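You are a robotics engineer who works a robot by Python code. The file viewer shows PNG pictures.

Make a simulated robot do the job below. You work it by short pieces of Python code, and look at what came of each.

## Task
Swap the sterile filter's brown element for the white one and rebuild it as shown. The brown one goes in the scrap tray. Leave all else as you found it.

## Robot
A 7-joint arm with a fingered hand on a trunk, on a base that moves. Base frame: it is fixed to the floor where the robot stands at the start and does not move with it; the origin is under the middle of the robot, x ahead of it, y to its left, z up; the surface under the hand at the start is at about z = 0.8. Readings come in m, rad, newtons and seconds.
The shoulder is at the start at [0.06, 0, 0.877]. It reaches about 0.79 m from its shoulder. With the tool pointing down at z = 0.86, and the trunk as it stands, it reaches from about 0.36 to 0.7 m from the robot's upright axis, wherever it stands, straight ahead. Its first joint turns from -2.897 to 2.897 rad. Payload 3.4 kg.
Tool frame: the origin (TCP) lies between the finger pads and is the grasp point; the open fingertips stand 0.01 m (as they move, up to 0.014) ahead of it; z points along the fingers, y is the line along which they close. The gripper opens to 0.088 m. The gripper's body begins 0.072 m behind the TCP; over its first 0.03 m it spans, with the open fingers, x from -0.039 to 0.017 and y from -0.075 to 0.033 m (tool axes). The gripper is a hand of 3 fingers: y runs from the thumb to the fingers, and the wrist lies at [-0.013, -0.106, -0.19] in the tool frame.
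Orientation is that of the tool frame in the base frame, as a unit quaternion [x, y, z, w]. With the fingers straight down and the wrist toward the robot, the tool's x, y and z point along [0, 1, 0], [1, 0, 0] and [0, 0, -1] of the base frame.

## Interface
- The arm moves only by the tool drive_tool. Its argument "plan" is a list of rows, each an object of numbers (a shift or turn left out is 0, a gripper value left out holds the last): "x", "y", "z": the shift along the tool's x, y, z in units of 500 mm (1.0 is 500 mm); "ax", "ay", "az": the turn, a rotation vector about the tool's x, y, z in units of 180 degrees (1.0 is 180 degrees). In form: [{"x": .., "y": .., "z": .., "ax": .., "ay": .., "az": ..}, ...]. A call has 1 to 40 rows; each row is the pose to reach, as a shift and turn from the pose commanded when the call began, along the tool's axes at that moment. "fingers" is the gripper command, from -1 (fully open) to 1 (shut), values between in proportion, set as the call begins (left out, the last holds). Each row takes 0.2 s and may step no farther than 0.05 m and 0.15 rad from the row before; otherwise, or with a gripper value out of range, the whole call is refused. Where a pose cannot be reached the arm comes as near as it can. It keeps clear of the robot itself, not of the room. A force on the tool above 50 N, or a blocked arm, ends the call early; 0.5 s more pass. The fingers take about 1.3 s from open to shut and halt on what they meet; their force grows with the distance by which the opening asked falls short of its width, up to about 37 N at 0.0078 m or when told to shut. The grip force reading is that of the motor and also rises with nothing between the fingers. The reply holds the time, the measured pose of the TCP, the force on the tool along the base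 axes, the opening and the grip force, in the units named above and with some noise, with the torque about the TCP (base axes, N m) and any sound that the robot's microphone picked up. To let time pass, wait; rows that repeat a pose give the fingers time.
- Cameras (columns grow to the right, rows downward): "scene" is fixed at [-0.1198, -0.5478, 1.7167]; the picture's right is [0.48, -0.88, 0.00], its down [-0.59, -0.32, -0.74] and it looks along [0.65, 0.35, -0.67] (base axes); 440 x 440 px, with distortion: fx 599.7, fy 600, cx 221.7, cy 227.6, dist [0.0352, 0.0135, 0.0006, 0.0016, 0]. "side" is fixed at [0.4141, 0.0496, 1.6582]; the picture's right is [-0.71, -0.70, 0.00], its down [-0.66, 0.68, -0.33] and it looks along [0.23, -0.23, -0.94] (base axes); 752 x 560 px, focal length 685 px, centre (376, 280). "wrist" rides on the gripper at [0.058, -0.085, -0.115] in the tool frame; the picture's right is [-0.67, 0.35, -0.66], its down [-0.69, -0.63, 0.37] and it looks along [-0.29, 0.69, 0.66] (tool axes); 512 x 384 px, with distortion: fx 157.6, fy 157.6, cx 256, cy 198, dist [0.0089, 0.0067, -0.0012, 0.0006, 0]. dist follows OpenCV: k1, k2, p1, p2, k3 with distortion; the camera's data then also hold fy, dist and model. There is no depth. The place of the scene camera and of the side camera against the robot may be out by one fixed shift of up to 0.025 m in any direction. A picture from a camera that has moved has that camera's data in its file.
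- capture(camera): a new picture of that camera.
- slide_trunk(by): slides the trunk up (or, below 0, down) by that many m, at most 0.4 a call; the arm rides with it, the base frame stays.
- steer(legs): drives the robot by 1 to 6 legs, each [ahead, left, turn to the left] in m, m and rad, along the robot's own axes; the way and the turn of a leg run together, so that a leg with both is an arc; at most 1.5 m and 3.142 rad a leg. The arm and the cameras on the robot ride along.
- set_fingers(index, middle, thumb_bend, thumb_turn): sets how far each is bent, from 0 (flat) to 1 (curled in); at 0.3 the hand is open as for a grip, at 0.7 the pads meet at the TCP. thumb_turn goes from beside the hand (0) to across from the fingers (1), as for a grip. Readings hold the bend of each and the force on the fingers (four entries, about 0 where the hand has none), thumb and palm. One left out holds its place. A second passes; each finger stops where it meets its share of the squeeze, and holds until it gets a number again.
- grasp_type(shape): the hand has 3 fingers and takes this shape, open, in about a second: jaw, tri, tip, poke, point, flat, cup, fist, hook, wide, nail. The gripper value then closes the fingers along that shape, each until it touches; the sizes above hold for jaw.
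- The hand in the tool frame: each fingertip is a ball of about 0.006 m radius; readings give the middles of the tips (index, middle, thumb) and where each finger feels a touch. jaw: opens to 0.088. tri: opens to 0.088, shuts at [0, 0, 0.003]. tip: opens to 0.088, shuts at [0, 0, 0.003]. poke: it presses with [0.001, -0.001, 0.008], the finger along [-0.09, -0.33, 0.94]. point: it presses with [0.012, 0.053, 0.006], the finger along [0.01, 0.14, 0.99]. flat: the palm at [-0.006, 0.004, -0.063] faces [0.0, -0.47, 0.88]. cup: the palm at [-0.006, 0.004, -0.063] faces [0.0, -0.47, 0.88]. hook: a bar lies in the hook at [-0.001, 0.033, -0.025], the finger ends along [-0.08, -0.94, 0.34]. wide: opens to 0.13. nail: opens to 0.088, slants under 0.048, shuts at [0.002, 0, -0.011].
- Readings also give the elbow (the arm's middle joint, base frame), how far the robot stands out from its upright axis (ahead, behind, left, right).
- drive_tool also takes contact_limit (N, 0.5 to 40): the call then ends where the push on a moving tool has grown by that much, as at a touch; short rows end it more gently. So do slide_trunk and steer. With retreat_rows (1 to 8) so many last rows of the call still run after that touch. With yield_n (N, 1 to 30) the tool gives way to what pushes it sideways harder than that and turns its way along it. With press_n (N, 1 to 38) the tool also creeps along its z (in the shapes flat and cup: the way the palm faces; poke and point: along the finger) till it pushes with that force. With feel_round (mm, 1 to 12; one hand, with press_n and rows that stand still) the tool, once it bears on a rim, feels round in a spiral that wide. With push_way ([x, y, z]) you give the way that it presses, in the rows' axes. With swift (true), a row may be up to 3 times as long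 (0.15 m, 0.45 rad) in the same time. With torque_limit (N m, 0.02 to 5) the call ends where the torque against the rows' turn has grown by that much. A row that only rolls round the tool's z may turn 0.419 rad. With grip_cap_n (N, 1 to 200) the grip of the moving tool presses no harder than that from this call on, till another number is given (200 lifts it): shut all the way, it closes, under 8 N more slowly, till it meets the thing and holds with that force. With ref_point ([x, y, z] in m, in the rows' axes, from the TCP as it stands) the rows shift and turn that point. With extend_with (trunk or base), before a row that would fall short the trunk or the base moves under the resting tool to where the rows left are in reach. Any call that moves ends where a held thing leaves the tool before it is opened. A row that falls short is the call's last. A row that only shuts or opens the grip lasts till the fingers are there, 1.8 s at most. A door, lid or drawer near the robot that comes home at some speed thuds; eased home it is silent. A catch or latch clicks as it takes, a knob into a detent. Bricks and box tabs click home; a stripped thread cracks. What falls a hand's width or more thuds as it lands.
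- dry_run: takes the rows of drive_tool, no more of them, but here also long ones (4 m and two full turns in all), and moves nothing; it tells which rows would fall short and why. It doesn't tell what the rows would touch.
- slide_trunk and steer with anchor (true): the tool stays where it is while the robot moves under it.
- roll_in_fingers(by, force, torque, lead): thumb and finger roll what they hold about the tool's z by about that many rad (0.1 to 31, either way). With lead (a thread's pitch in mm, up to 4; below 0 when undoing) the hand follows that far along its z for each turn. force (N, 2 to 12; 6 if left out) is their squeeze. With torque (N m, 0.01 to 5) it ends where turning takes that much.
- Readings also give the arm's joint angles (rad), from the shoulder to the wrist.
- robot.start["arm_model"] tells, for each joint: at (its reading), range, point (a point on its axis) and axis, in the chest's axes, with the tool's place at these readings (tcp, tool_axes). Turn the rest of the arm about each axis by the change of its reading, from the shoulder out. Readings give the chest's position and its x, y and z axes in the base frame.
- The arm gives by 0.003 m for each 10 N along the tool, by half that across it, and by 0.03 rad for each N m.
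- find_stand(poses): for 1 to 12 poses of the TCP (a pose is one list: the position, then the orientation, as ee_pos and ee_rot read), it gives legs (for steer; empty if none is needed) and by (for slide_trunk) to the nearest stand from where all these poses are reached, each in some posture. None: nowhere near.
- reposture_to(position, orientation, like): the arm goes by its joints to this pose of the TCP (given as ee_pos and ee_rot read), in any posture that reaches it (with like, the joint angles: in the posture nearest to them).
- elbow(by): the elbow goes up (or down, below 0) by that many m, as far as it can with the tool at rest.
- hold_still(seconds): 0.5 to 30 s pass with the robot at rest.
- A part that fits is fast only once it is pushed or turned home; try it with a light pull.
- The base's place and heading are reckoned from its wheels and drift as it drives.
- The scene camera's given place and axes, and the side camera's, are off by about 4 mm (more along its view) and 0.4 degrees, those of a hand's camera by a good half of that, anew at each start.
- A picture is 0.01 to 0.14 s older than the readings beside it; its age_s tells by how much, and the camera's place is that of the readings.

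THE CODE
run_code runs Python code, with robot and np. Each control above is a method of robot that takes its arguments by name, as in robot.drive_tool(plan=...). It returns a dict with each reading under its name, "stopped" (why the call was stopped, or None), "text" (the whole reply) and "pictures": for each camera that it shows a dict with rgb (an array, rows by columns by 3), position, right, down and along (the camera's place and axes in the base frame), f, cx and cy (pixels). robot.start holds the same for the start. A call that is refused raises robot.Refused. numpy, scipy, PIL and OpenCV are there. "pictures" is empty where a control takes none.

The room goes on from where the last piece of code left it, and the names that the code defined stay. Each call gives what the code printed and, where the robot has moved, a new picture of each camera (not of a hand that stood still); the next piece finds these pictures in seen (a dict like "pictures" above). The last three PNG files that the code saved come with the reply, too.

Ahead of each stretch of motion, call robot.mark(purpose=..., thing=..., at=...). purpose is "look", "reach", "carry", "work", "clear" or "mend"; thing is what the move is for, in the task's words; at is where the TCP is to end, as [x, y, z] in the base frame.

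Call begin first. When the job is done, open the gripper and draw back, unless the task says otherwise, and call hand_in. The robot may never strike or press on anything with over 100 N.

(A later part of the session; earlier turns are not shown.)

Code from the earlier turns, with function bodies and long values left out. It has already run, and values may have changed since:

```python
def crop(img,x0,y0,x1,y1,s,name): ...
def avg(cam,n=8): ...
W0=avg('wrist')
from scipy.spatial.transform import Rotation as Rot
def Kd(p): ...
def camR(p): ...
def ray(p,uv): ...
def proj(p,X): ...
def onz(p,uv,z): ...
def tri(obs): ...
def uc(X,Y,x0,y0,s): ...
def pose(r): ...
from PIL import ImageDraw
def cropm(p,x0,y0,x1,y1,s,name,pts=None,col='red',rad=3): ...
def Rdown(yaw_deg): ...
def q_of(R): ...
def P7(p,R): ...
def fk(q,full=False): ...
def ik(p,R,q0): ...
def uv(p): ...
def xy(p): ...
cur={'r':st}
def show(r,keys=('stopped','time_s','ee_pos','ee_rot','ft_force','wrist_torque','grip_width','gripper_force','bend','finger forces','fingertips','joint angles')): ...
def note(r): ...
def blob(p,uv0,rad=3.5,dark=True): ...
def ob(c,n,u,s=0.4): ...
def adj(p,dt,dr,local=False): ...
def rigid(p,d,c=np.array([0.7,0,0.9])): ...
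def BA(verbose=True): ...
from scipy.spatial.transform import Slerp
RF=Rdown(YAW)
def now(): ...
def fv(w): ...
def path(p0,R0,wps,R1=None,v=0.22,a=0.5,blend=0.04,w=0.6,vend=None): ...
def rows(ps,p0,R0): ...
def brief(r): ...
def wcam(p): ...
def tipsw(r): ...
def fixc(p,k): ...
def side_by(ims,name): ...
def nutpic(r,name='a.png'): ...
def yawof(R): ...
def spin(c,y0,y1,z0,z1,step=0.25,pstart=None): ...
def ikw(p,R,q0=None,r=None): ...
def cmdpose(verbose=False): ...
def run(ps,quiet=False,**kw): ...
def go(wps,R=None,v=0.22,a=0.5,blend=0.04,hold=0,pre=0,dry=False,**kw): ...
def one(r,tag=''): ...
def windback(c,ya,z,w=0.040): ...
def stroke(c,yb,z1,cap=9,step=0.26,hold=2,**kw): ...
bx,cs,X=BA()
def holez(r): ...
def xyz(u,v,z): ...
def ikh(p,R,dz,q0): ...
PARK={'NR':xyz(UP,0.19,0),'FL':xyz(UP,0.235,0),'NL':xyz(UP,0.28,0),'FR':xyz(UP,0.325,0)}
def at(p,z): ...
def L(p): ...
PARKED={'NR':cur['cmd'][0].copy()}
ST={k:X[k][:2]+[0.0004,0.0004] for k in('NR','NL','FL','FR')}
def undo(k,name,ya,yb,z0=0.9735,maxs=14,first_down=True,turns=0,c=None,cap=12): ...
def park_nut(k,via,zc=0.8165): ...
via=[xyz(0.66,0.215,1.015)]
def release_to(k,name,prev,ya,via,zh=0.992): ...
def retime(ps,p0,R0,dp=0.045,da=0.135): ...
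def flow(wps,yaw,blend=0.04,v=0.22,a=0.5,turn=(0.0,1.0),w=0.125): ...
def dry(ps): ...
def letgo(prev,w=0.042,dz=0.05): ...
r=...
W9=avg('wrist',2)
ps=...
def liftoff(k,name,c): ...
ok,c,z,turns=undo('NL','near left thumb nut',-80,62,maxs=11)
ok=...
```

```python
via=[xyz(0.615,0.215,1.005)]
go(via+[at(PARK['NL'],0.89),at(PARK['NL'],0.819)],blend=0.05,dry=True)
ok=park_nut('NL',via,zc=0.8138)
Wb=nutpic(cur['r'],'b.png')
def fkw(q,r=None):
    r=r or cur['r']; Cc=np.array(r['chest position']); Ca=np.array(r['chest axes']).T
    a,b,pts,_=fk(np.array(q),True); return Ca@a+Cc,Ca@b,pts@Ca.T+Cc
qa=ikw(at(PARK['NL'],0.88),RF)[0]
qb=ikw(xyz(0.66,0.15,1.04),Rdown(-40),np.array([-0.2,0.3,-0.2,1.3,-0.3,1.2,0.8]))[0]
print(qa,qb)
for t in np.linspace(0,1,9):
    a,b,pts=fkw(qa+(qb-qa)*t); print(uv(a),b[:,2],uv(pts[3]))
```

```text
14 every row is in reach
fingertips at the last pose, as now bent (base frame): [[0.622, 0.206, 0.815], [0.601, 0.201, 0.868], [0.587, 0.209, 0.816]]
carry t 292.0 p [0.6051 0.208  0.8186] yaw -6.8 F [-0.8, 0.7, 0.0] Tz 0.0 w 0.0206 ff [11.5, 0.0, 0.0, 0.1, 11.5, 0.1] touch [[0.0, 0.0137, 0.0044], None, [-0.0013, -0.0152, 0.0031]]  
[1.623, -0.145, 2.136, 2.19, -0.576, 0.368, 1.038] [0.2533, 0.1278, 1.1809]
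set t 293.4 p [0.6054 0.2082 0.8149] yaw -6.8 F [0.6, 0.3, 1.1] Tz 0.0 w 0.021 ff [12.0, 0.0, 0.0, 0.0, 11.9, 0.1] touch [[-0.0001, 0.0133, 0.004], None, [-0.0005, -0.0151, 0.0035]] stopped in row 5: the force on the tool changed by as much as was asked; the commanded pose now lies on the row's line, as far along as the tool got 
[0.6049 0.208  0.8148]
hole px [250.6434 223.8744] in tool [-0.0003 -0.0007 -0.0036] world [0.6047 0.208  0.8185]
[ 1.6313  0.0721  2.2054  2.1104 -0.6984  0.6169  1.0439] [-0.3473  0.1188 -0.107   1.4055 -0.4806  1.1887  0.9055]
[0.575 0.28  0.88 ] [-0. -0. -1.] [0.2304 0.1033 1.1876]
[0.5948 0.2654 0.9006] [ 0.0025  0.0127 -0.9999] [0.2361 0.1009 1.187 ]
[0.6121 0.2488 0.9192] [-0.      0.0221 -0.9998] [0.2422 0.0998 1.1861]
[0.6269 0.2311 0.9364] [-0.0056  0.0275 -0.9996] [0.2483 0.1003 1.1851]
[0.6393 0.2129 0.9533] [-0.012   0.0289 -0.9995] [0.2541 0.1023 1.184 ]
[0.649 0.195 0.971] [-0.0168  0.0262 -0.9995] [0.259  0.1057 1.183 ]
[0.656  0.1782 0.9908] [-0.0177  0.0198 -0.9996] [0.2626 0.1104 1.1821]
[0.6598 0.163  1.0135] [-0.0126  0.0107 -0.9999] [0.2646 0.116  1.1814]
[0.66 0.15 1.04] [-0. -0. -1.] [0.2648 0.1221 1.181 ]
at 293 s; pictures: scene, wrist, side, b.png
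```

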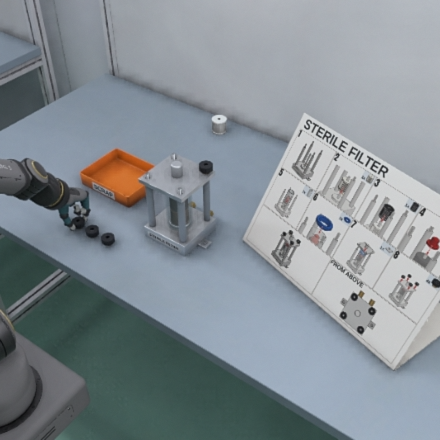

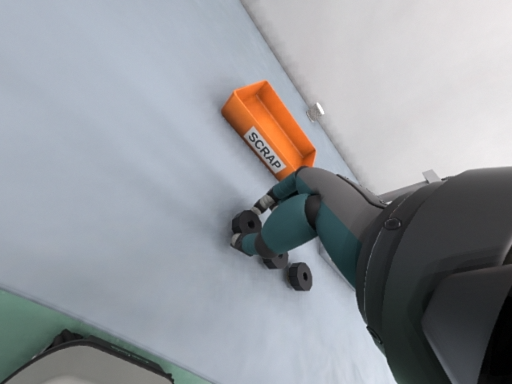

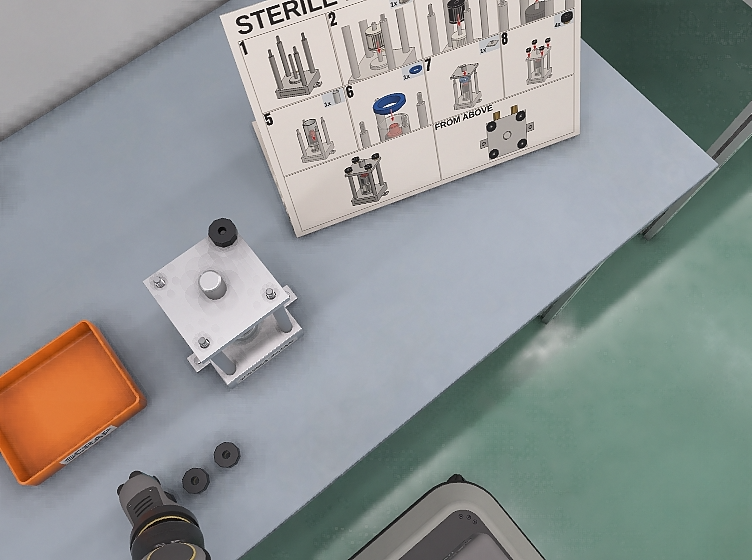

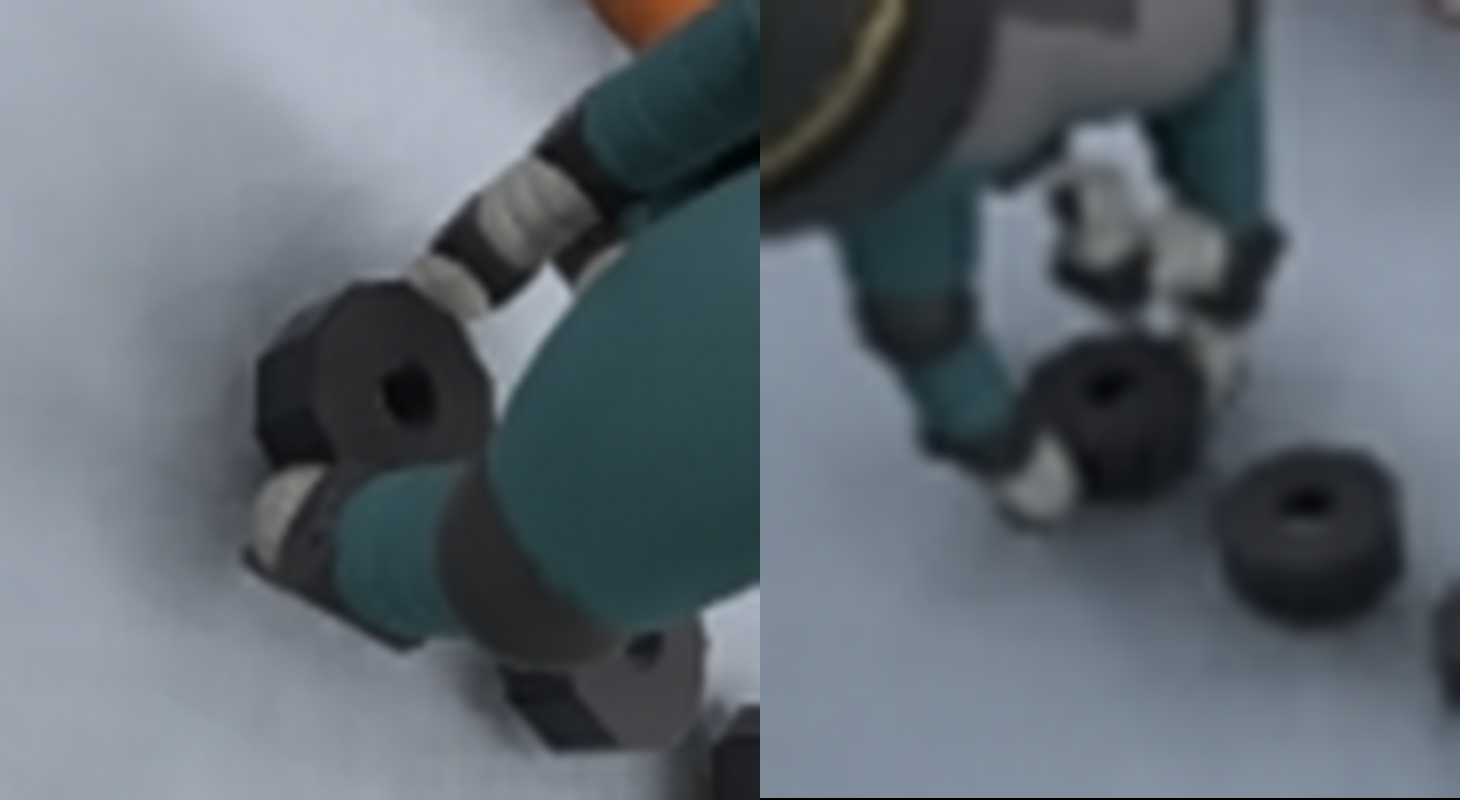

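```python
letgo('near left thumb nut')
robot.mark(purpose='reach',thing='far right thumb nut',at=L(at(ST['FR'],0.9735)))
r=go([at(cur['cmd'][0],0.89)],quiet=True)
def repost(p,R,like,check=True):
    qa=np.array(cur['r']['joint angles']); qb=ikw(p,R,np.array(like,float))[0]
    if check:
        for t in np.linspace(0,1,6):
            a,b,pts=fkw(qa+(qb-qa)*t); print('  ',uv(a),b[:,2].round(2))
    r=note(robot.reposture_to(position=L(p),orientation=[float(a) for a in q_of(R)],like=[float(a) for a in qb])); brief(r); cmdpose(True); return r
r=repost(xyz(0.605,0.20,1.04),Rdown(-30),[-0.2,0.1,0,1.5,-0.3,1.1,0.7])
ps=flow([at(ST['FR'],1.025),at(ST['FR'],0.992)],-75,blend=0.025)
if not r['stopped'] and dry(ps): r=run(ps)
W9=avg('wrist',2)
cropm(wcam(W9),100,100,330,330,4,'a.png',[X['FR'],X['K']]+list(tipsw(r)))
```

```text
[0.5748 0.2791 0.8892] [-0. -0. -1.]
   [0.5899 0.2613 0.8992] [-0.04 -0.04 -1.  ]
   [0.6019 0.2446 0.9212] [-0.05 -0.07 -1.  ]
   [0.609  0.2297 0.9552] [-0.04 -0.07 -1.  ]
   [0.61   0.2156 0.9971] [-0.02 -0.05 -1.  ]
   [0.605 0.2   1.04 ] [-0. -0. -1.]
time_s: 299.7 | ee_pos: [0.6239, 0.1247, 1.0395] | ee_rot: [0.866, 0.499, 0.001, -0.001] | ft_force: [0.1, 0.7, -0.1] | wrist_torque: [-0.02, -0.01, 0.03] | grip_width: 0.0401 | gripper_force: 0.0 | bend: [0.5, 0.93, 0.52, 1.0] | finger forces: [0.1, 0.0, 0.1, 0.2, 0.1, 0.0] | fingertips: [[-0.0003, 0.0273, 0.0039], [-0.0081, -0.0023, -0.0399], [0.0005, -0.0276, 0.0031]] | joint angles: [-0.262, -0.07, 0.126, 1.614, -0.476, 1.157, 0.892]
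cmd [0.6246 0.125  1.0401] yaw -29.97651523599314 z [-0.0004  0.0002 -1.    ] rms 0.00036572469109441086
8 rows: every row is in reach
time_s: 302.0 | ee_pos: [0.7354, -0.0462, 0.9915] | ee_rot: [0.992, 0.129, 0.0, -0.001] | ft_force: [-0.5, 0.4, -0.7] | wrist_torque: [0.02, 0.0, -0.02] | grip_width: 0.0401 | gripper_force: 0.2 | bend: [0.5, 0.93, 0.52, 1.0] | finger forces: [0.0, 0.0, 0.0, 0.0, 0.1, 0.1] | fingertips: [[-0.0003, 0.0273, 0.0039], [-0.0081, -0.0023, -0.0399], [0.0005, -0.0276, 0.0031]] | joint angles: [-0.112, 0.607, -0.08, 0.876, -0.565, 1.447, 1.251] | joints allow a turn about the tool's z of: [0.175, -2.094]
at 302 s; pictures: scene, wrist, side, a.png
```

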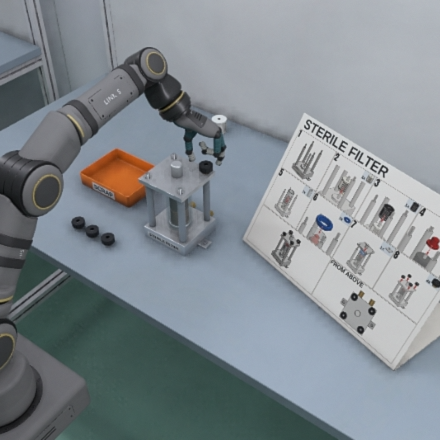

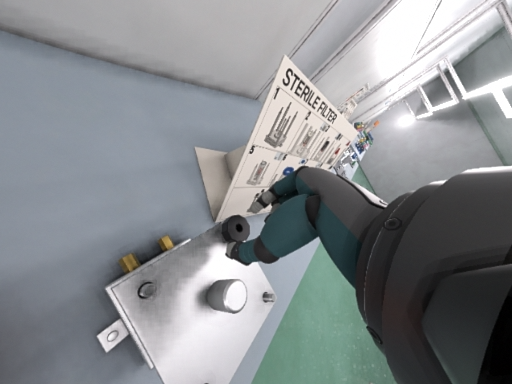

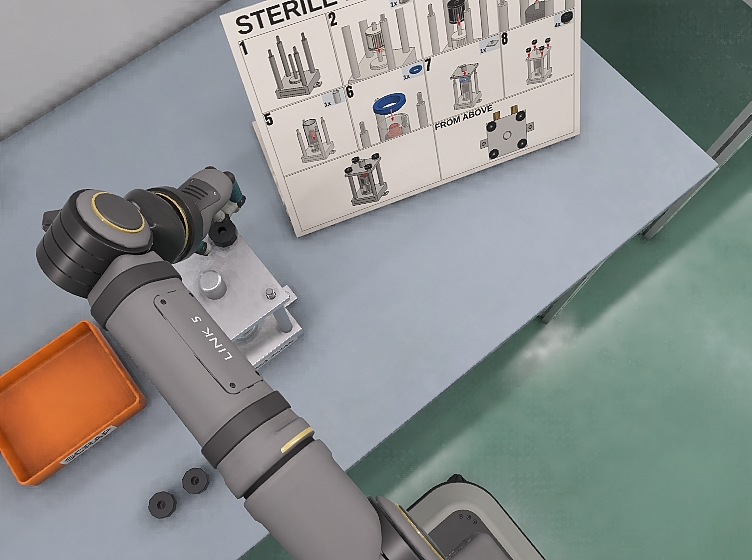

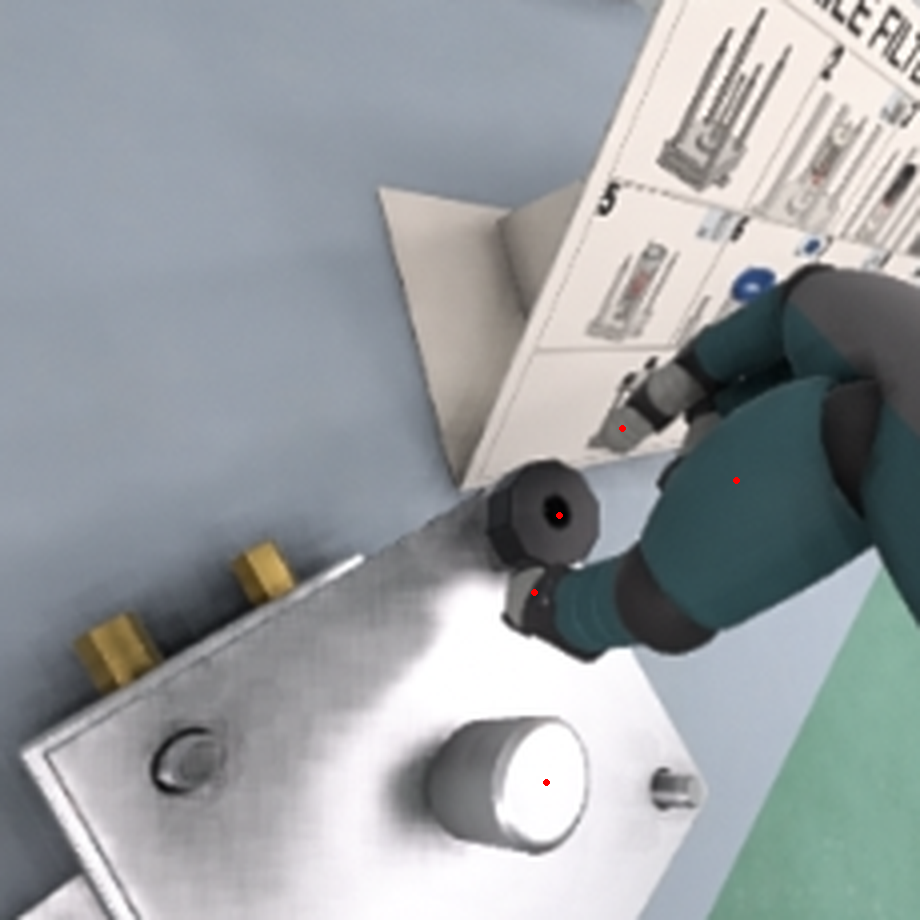

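```python
c=ST['FR']+[0.0004,0.0]
dry([(at(c,0.9735),Rdown(-75))]+spin(c,-75,41,0.9735,0.974)+spin(c,41,-75,0.974,0.974)+spin(c,-75,41,0.9735,0.998))
ok,c,z,turns=undo('FR','far right thumb nut',-75,41,maxs=12,c=c); print(ok,c,z,turns)
if ok: ok=liftoff('FR','far right thumb nut',c)
print(cur['r']['joint angles'],cur['r']['elbow'])
Wb=nutpic(cur['r'],'b.png')
```

```text
34 rows: every row is in reach
down t 303.0 p [ 0.7355 -0.0451  0.9734] yaw -75.2 F [-0.4, 0.1, 0.3] Tz 0.03 w 0.0401 ff [0.1, 0.0, 0.0, 0.1, 0.0, 0.1] touch None  
top [ 0.7344 -0.0443  0.978 ] turns 0.32  t 306.6 p [ 0.7366 -0.0454  0.9728] yaw 41.2 F [3.2, 0.3, -1.4] Tz 0.0 w 0.0193 ff [13.4, 0.0, 0.0, 0.1, 11.0, 0.0] touch [[-0.0001, 0.0139, 0.0041], None, [0.0001, -0.0144, 0.0019]]  
top [ 0.7353 -0.0444  0.9773] turns 0.64  t 313.6 p [ 0.7364 -0.0455  0.9733] yaw 41.0 F [1.0, -0.4, 2.0] Tz 0.02 w 0.0222 ff [11.9, 0.0, 0.0, 0.0, 11.6, 0.0] touch [[0.0006, 0.014, 0.0036], None, [0.0002, -0.0153, 0.0015]]  
top [ 0.7346 -0.0457  0.9774] turns 0.97  t 320.7 p [ 0.7355 -0.0466  0.9749] yaw 41.1 F [2.8, 0.8, -0.1] Tz -0.02 w 0.0244 ff [11.6, 0.0, 0.0, 0.0, 9.7, 0.1] touch [[-0.0001, 0.0144, 0.0031], None, [0.0008, -0.0144, 0.0021]]  
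top [ 0.7362 -0.0444  0.9804] turns 1.29  t 327.7 p [ 0.7365 -0.0454  0.9746] yaw 40.7 F [-0.1, 1.3, 0.6] Tz -0.04 w 0.0255 ff [5.3, 0.1, 0.0, 0.0, 4.4, 0.0] touch [[-0.0014, 0.0142, 0.0023], None, [0.0009, -0.0153, 0.0025]]  
top [ 0.7355 -0.0447  0.9808] turns 1.61  t 334.8 p [ 0.7358 -0.045   0.9757] yaw 40.7 F [0.2, -0.6, -1.6] Tz -0.05 w 0.0236 ff [10.5, 0.1, 0.0, 0.0, 10.9, 0.0] touch [[-0.0008, 0.0137, 0.0024], None, [0.0009, -0.015, 0.0016]]  
top [ 0.7342 -0.0444  0.9776] turns 1.93  t 341.8 p [ 0.7359 -0.0456  0.976 ] yaw 41.1 F [1.7, 0.5, 0.0] Tz -0.04 w 0.0256 ff [4.9, 0.0, 0.0, 0.1, 3.7, 0.1] touch [[0.0001, 0.014, 0.0034], None, [0.0009, -0.014, 0.0019]]  
top [ 0.7352 -0.0452  0.9778] turns 2.26  t 348.8 p [ 0.7364 -0.0462  0.976 ] yaw 40.8 F [2.4, -0.5, 0.4] Tz -0.03 w 0.0256 ff [10.6, 0.0, 0.1, 0.0, 9.0, 0.0] touch [[-0.0007, 0.0142, 0.003], None, [0.001, -0.0153, 0.0012]]  
top [ 0.7353 -0.0457  0.9776] turns 2.58  t 356.3 p [ 0.7357 -0.0457  0.9776] yaw 40.8 F [0.7, 0.2, -0.6] Tz -0.03 w 0.0259 ff [4.6, 0.0, 0.0, 0.0, 4.0, 0.0] touch [[-0.001, 0.0145, 0.002], None, [0.0016, -0.0161, 0.002]]  
top [ 0.736  -0.0446  0.9819] turns 2.90  t 363.8 p [ 0.7354 -0.0454  0.9787] yaw 40.6 F [-1.54, -0.07, -0.36] Tz -0.04 w 0.0243 ff [4.0, 0.0, 0.1, 0.0, 5.1, 0.0] touch [[-0.0002, 0.0142, 0.003], None, [0.0009, -0.0149, 0.0021]]  
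True [ 0.7358 -0.0448] 0.97669 2.9000000000000004
lift t 364.8 p [ 0.7356 -0.0456  0.98  ] yaw 40.6 F [0.3, 0.0, 3.1] Tz -0.02 w 0.0232 ff [9.3, 0.0, 0.0, 0.0, 10.2, 0.0] touch [[0.0001, 0.014, 0.0034], None, [0.0, -0.014, 0.0035]] stopped in row 3: the force on the tool changed by as much as was asked; the commanded pose now lies on the row's line, as far along as the tool got 
[0.513, 0.688, 0.449, 0.829, 0.274, 1.332, -1.058] [0.3722, -0.0232, 1.1068]
hole px [247.2628 225.5895] in tool [-0.0008 -0.001   0.0002] world [ 0.7353 -0.0469  0.9798]
at 365 s; pictures: scene, wrist, side, b.png
```

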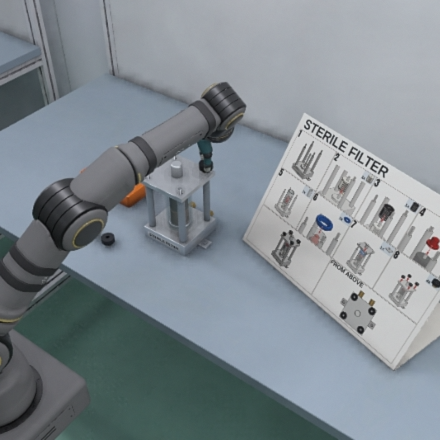

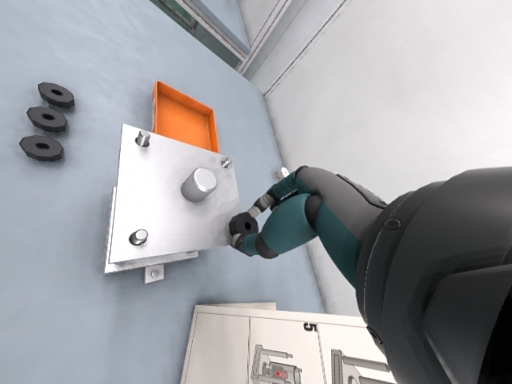

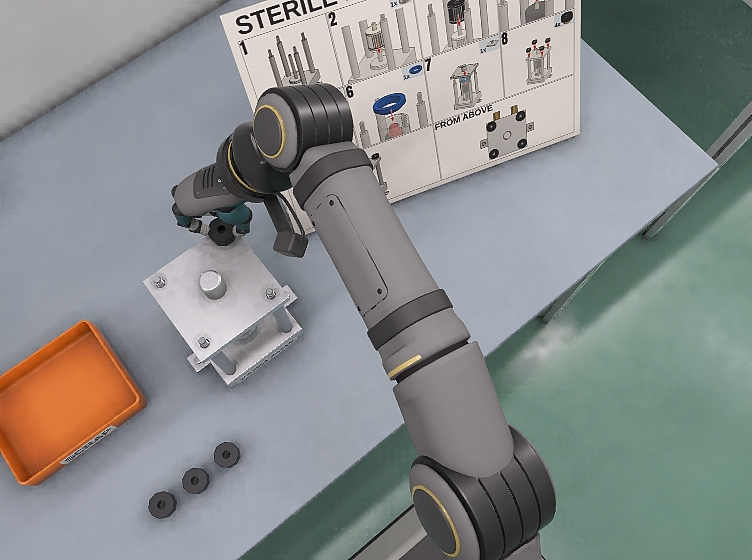

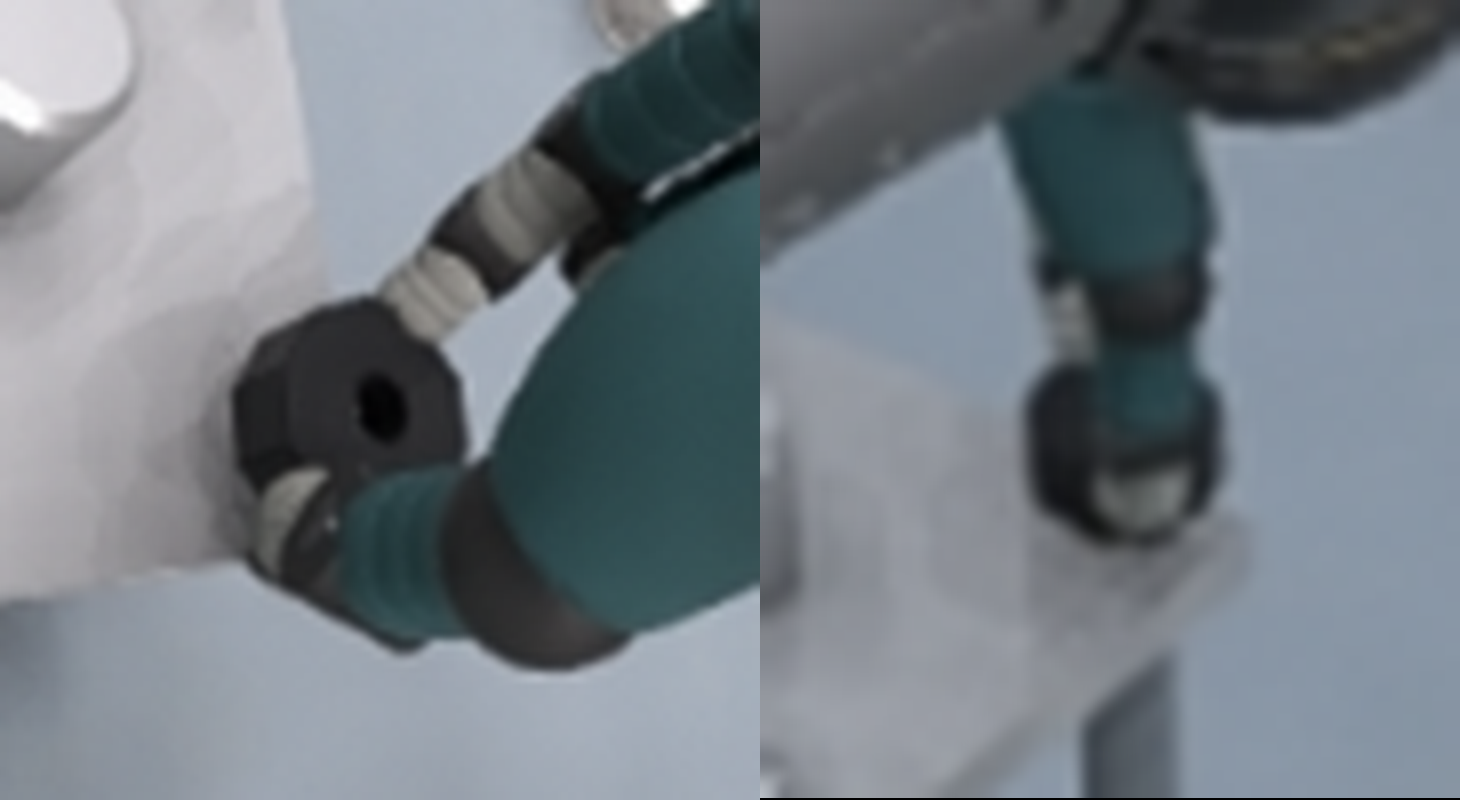

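```python
ok,c,z,turns=undo('FR','far right thumb nut',-75,41,maxs=3,c=c,z0=z-0.0003,turns=turns,first_down=False); print(ok,c,z,turns)
if ok: ok=liftoff('FR','far right thumb nut',c)
Wb=nutpic(cur['r'],'b.png')
```

```text
top [ 0.7363 -0.0435  0.9822] turns 3.22  t 372.3 p [ 0.7354 -0.0462  0.9786] yaw 41.0 F [-1.87, -0.46, 0.1] Tz 0.06 w 0.0234 ff [10.6, 0.0, 0.0, 0.0, 12.4, 0.0] touch [[-0.0009, 0.0145, 0.0036], None, [0.0005, -0.0144, 0.0021]]  
True [ 0.7358 -0.0448] 0.9767444444444444 3.2222222222222228
lift t 373.6 p [ 0.7361 -0.043   0.9968] yaw 40.8 F [-0.1, 0.4, -0.4] Tz 0.01 w 0.0234 ff [11.5, 0.0, 0.1, 0.0, 11.6, 0.1] touch [[-0.0009, 0.015, 0.0025], None, [0.0007, -0.014, 0.002]]  
hole px [250.9303 223.8244] in tool [-0.0014 -0.0014 -0.003 ] world [ 0.7359 -0.0449  0.9998]
at 374 s; pictures: scene, wrist, side, b.png
```

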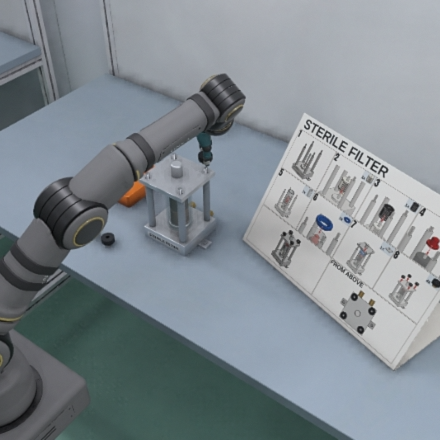

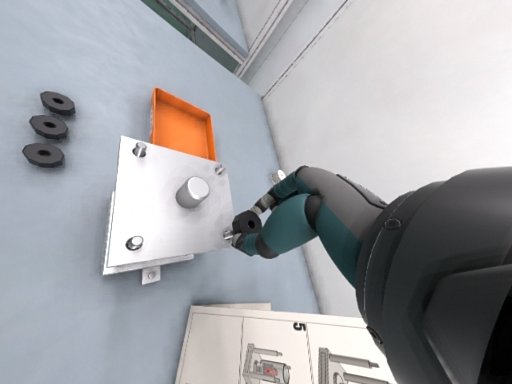

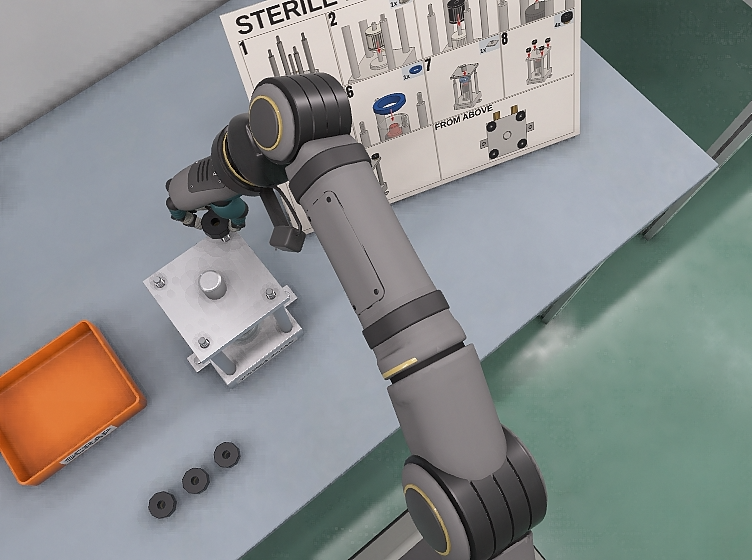

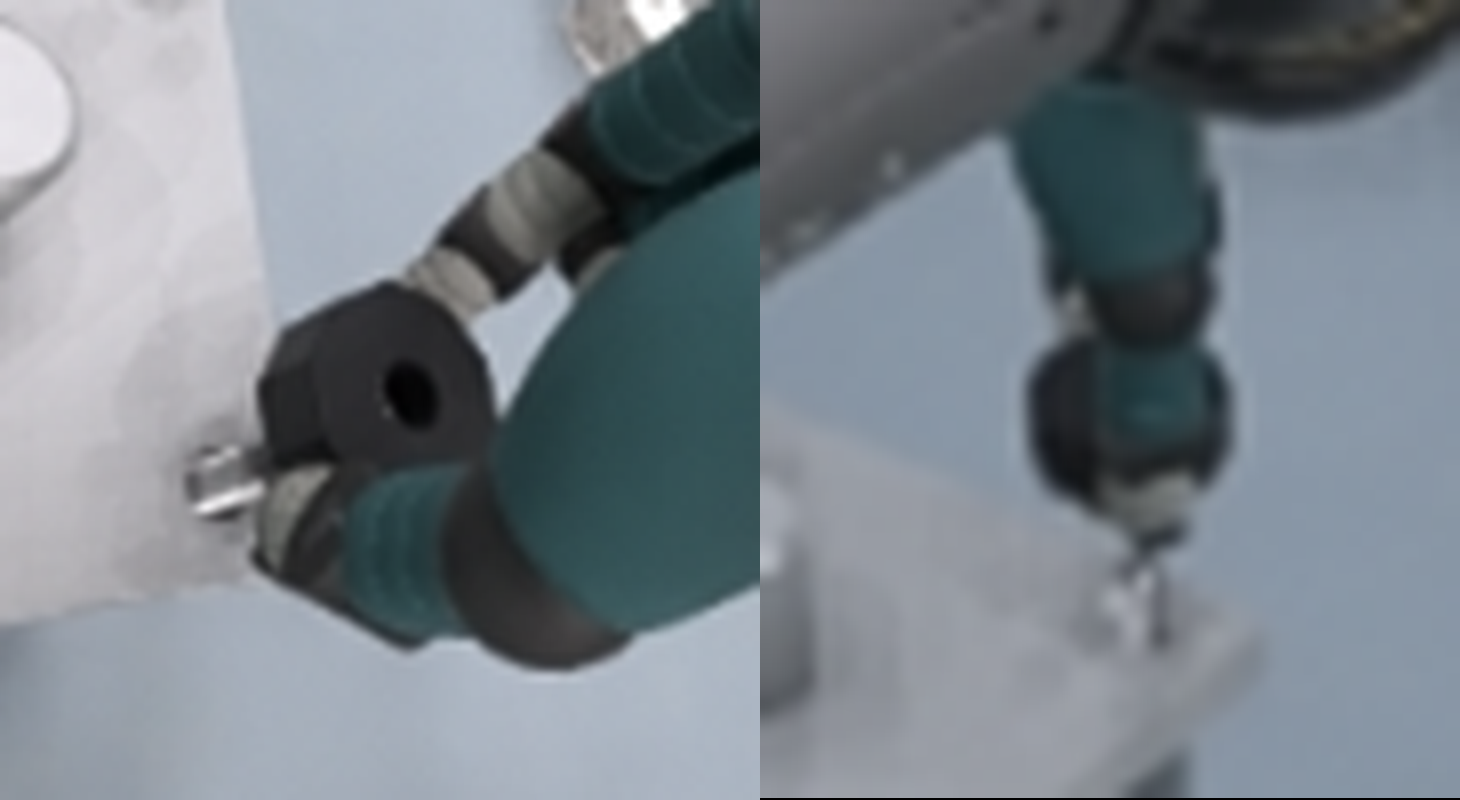

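```python
PARK['FR']=xyz(0.572,0.145,0)
robot.mark(purpose='carry',thing='far right thumb nut',at=L(at(PARK['FR'],0.815)))
via=[xyz(0.715,0.05,1.022),xyz(0.58,0.125,1.022)]
go(via+[at(PARK['FR'],0.89),at(PARK['FR'],0.82)],blend=0.05,dry=True)
ok=park_nut('FR',via,zc=0.815)
W10=nutpic(cur['r'],'b.png'); r10=cur['r']
cropm(wcam(W10),270,60,512,270,5.5,'a.png',[X['K']]+[at(X[k],0.958) for k in ST])
S10=avg('side',6)
cropm(fixc(S10,'S'),130,210,310,390,6.5,'c.png',[X['K']]+[at(X[k],0.958) for k in ST])
```

```text
11 every row is in reach
fingertips at the last pose, as now bent (base frame): [[0.603, 0.072, 0.817], [0.583, 0.067, 0.869], [0.568, 0.077, 0.818]]
carry t 376.5 p [0.5844 0.073  0.8185] yaw -6.9 F [-0.4, 0.3, -0.4] Tz -0.01 w 0.0233 ff [10.9, 0.1, 0.1, 0.0, 10.9, 0.1] touch [[-0.001, 0.0148, 0.003], None, [0.0005, -0.0139, 0.0022]]  
[0.848, -0.161, 0.918, 2.388, 0.312, 0.215, -0.176] [0.2247, 0.1082, 1.187]
set t 378.0 p [0.5852 0.0742 0.8133] yaw -6.9 F [0.4, -0.3, 1.0] Tz -0.05 w 0.0235 ff [11.5, 0.0, 0.1, 0.0, 11.2, 0.1] touch [[-0.0008, 0.0139, 0.0028], None, [-0.0002, -0.0137, 0.0022]] stopped in row 5: the force on the tool changed by as much as was asked; the commanded pose now lies on the row's line, as far along as the tool got 
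[0.5859 0.0743 0.8136]
hole px [251.5801 223.9001] in tool [-0.0006 -0.0009 -0.0062] world [0.5843 0.0737 0.8195]
at 378 s; pictures: scene, wrist, side, b.png, a.png, c.png
```

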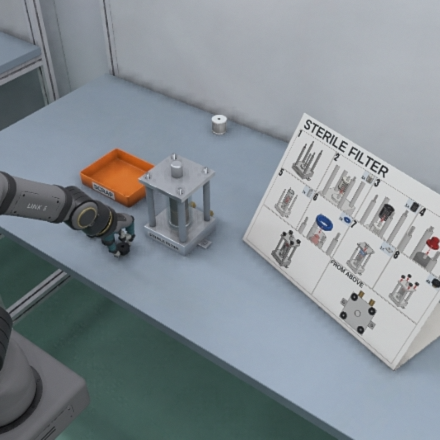

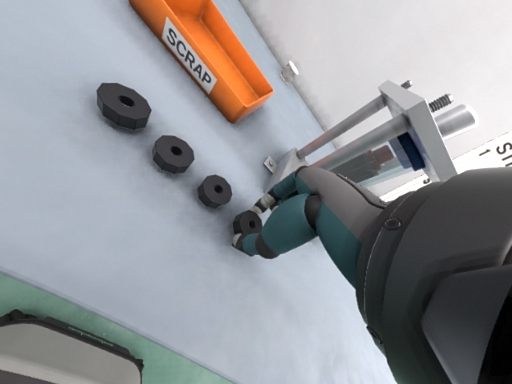

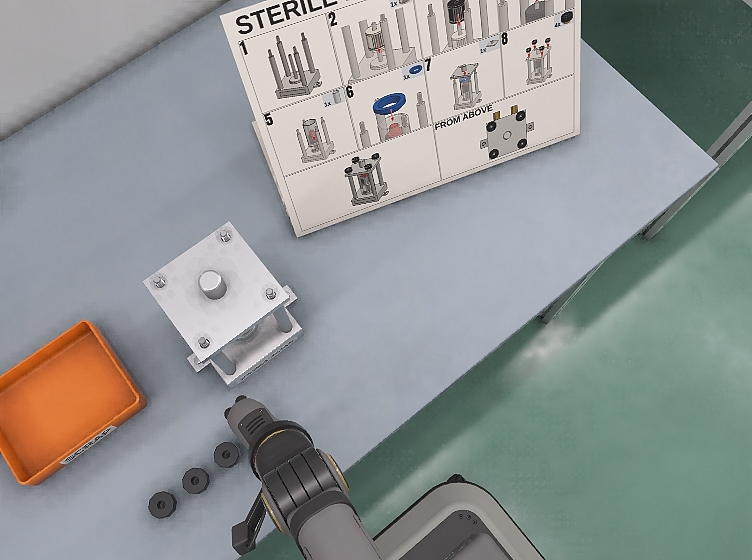

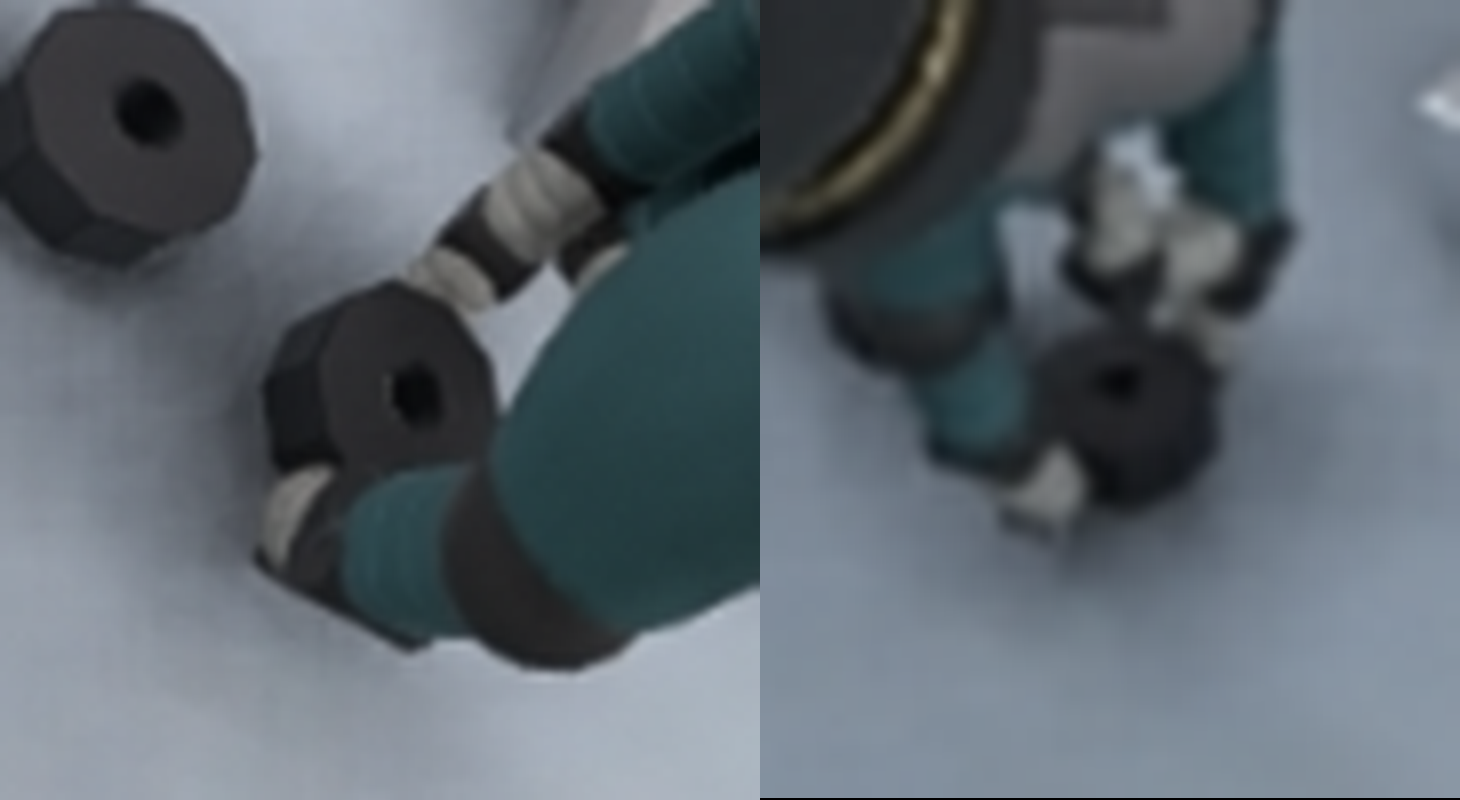

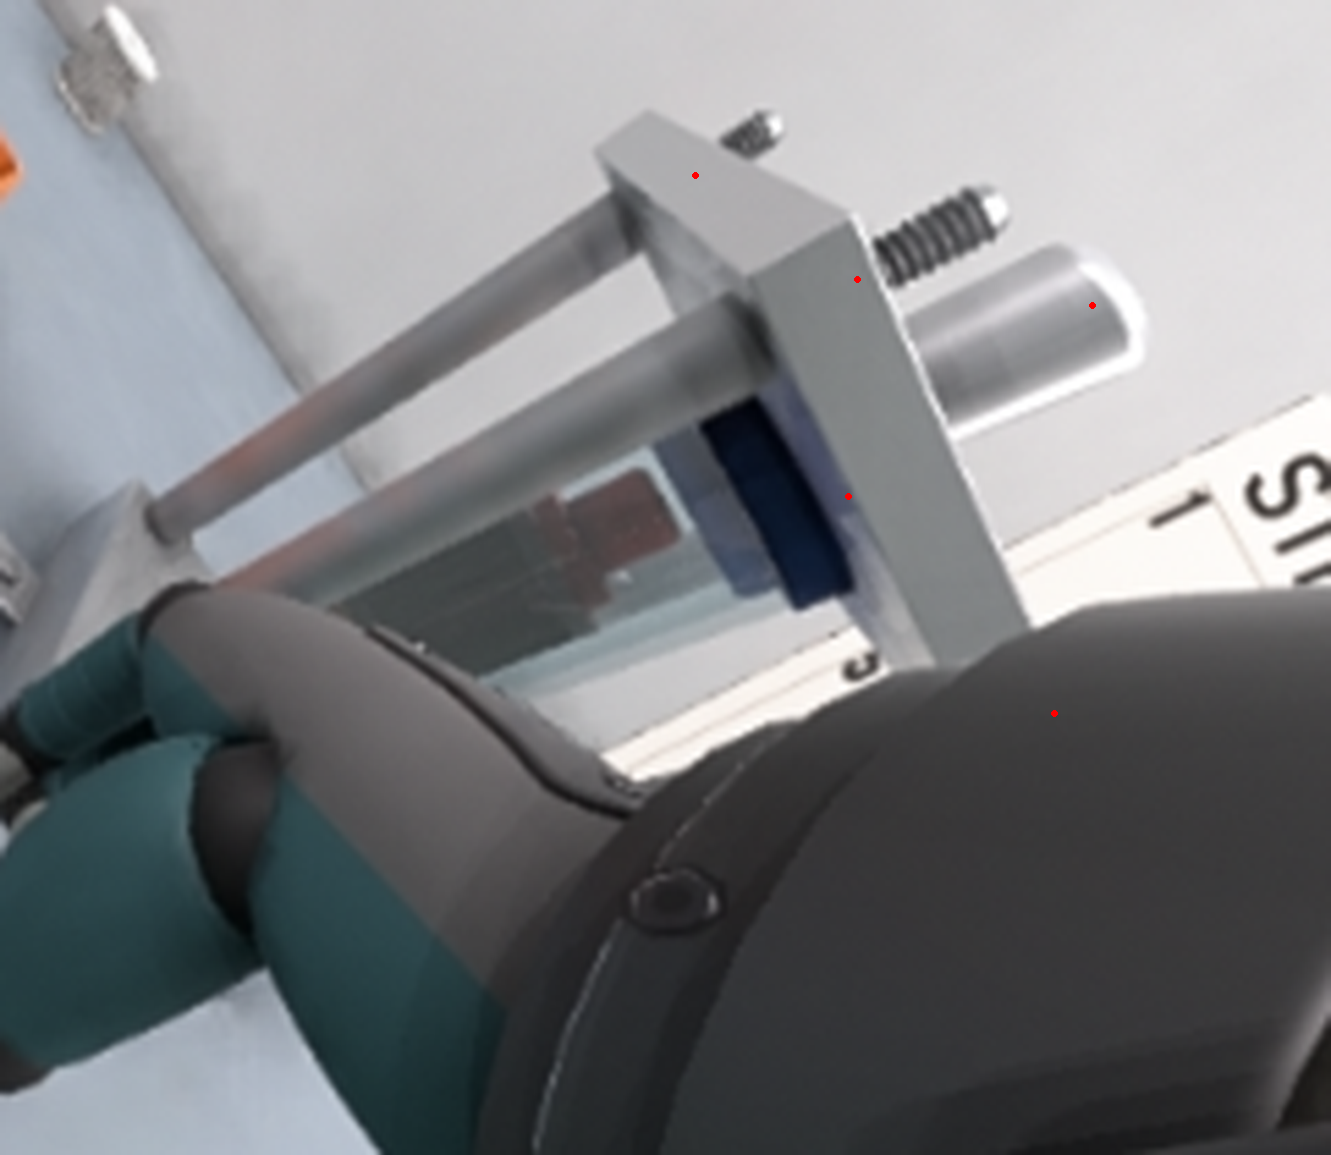

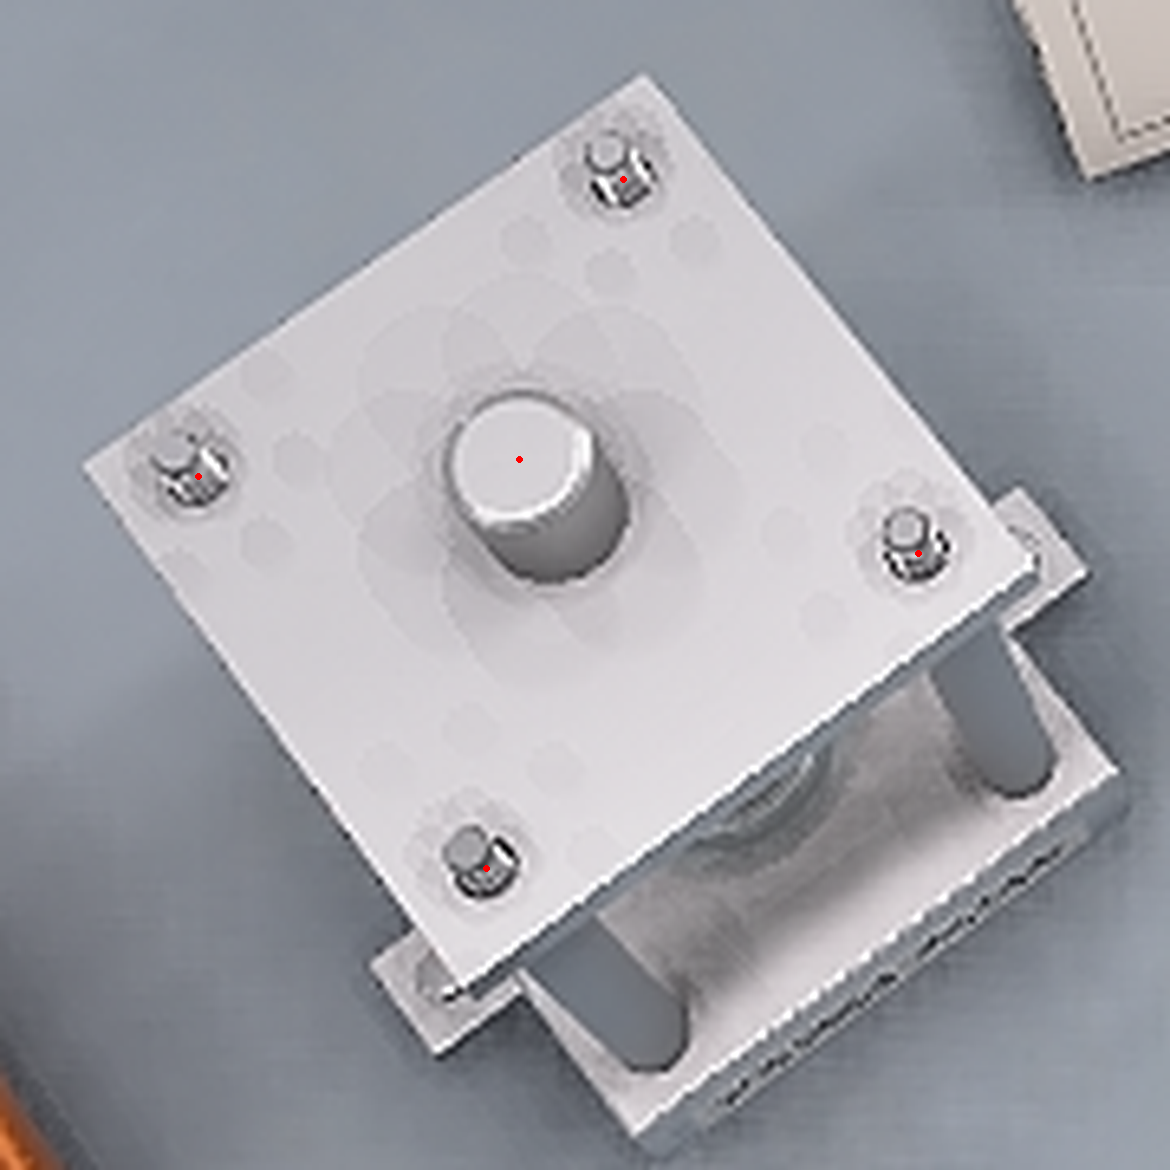

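```python
CEN=np.mean([X[k][:2] for k in ST],0); print(CEN)
def circ(c,z,r,n=72): a=np.linspace(0,2*np.pi,n); return np.stack([c[0]+r*np.cos(a),c[1]+r*np.sin(a),np.full(n,z)],1)
def over(p,x0,y0,x1,y1,s,name,curves,pts=None,gain=1.0):
    q=dict(p); q['rgb']=np.clip(255*(p['rgb']/255.)**(1/gain),0,255).astype(np.uint8)
    im=cropm(q,x0,y0,x1,y1,s,None,pts); d=ImageDraw.Draw(im); cols=['red','lime','yellow','cyan','magenta','orange','white']
    for i,cv in enumerate(curves):
        u=(proj(p,cv)+0.5-[x0,y0])*s; d.line([tuple(a) for a in u],fill=cols[i%7],width=1)
    if name: im.save(name)
    return im
def silh(p,uvp,c):
    """radius and height of a silhouette point of an upright round thing with axis c"""
    o,v=ray(p,uvp); t=((c[:2]-o[:2])@v[:2])/(v[:2]@v[:2]); P=o+t*v
    return round(float(np.linalg.norm(P[:2]-c[:2])),4),round(float(P[2]),4)
Wc=wcam(W10)
for n,u in [('ring top',(853,590)),('ring bot',(795,611)),('boss bot',(737,597)),('cap top R',(682,535)),('cap top L',(643,466)),('cap neck L',(565,502)),('flange top L',(553,493)),('flange top R',(612,597)),('flange bot R',(588,610)),('black top R',(598,628)),('black R',(480,680)),('bowl R',(560,700)),('knob',(1140,362))]:
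    print(n,silh(Wc,uc(*u,270,60,5.5),CEN))
print('stud',silh(Wc,uc(1007,200,270,60,5.5),X['NL']),silh(Wc,uc(783,122,270,60,5.5),X['FL']),'shoulder',silh(Wc,uc(735,292,270,60,5.5),X['NL']),silh(Wc,uc(778,367,270,60,5.5),X['NL']))
over(Wc,340,110,450,200,12,'a.png',[],gain=1.8)
over(wcam(W0),190,90,260,160,16,'b.png',[circ(CEN,0.83,0.026),circ(CEN,0.835,0.021),circ(CEN,0.87,0.021),circ(CEN,0.912,0.021)],gain=1.5)
```

```text
[0.6979 0.0012]
ring top (0.0293, 0.9472)
ring bot (0.0294, 0.9394)
boss bot (0.023, 0.9335)
cap top R (0.0075, 0.931)
cap top L (0.0085, 0.931)
cap neck L (0.0089, 0.9175)
flange top L (0.0118, 0.9165)
flange top R (0.0137, 0.9168)
flange bot R (0.0143, 0.9123)
black top R (0.0186, 0.9123)
black R (0.0197, 0.8887)
bowl R (0.0303, 0.9007)
knob (0.011, 0.9849)
stud (0.0001, 0.9705) (0.0006, 0.9705) shoulder (0.0067, 0.948) (0.0057, 0.9481)
at 378 s; pictures: a.png, b.png
```

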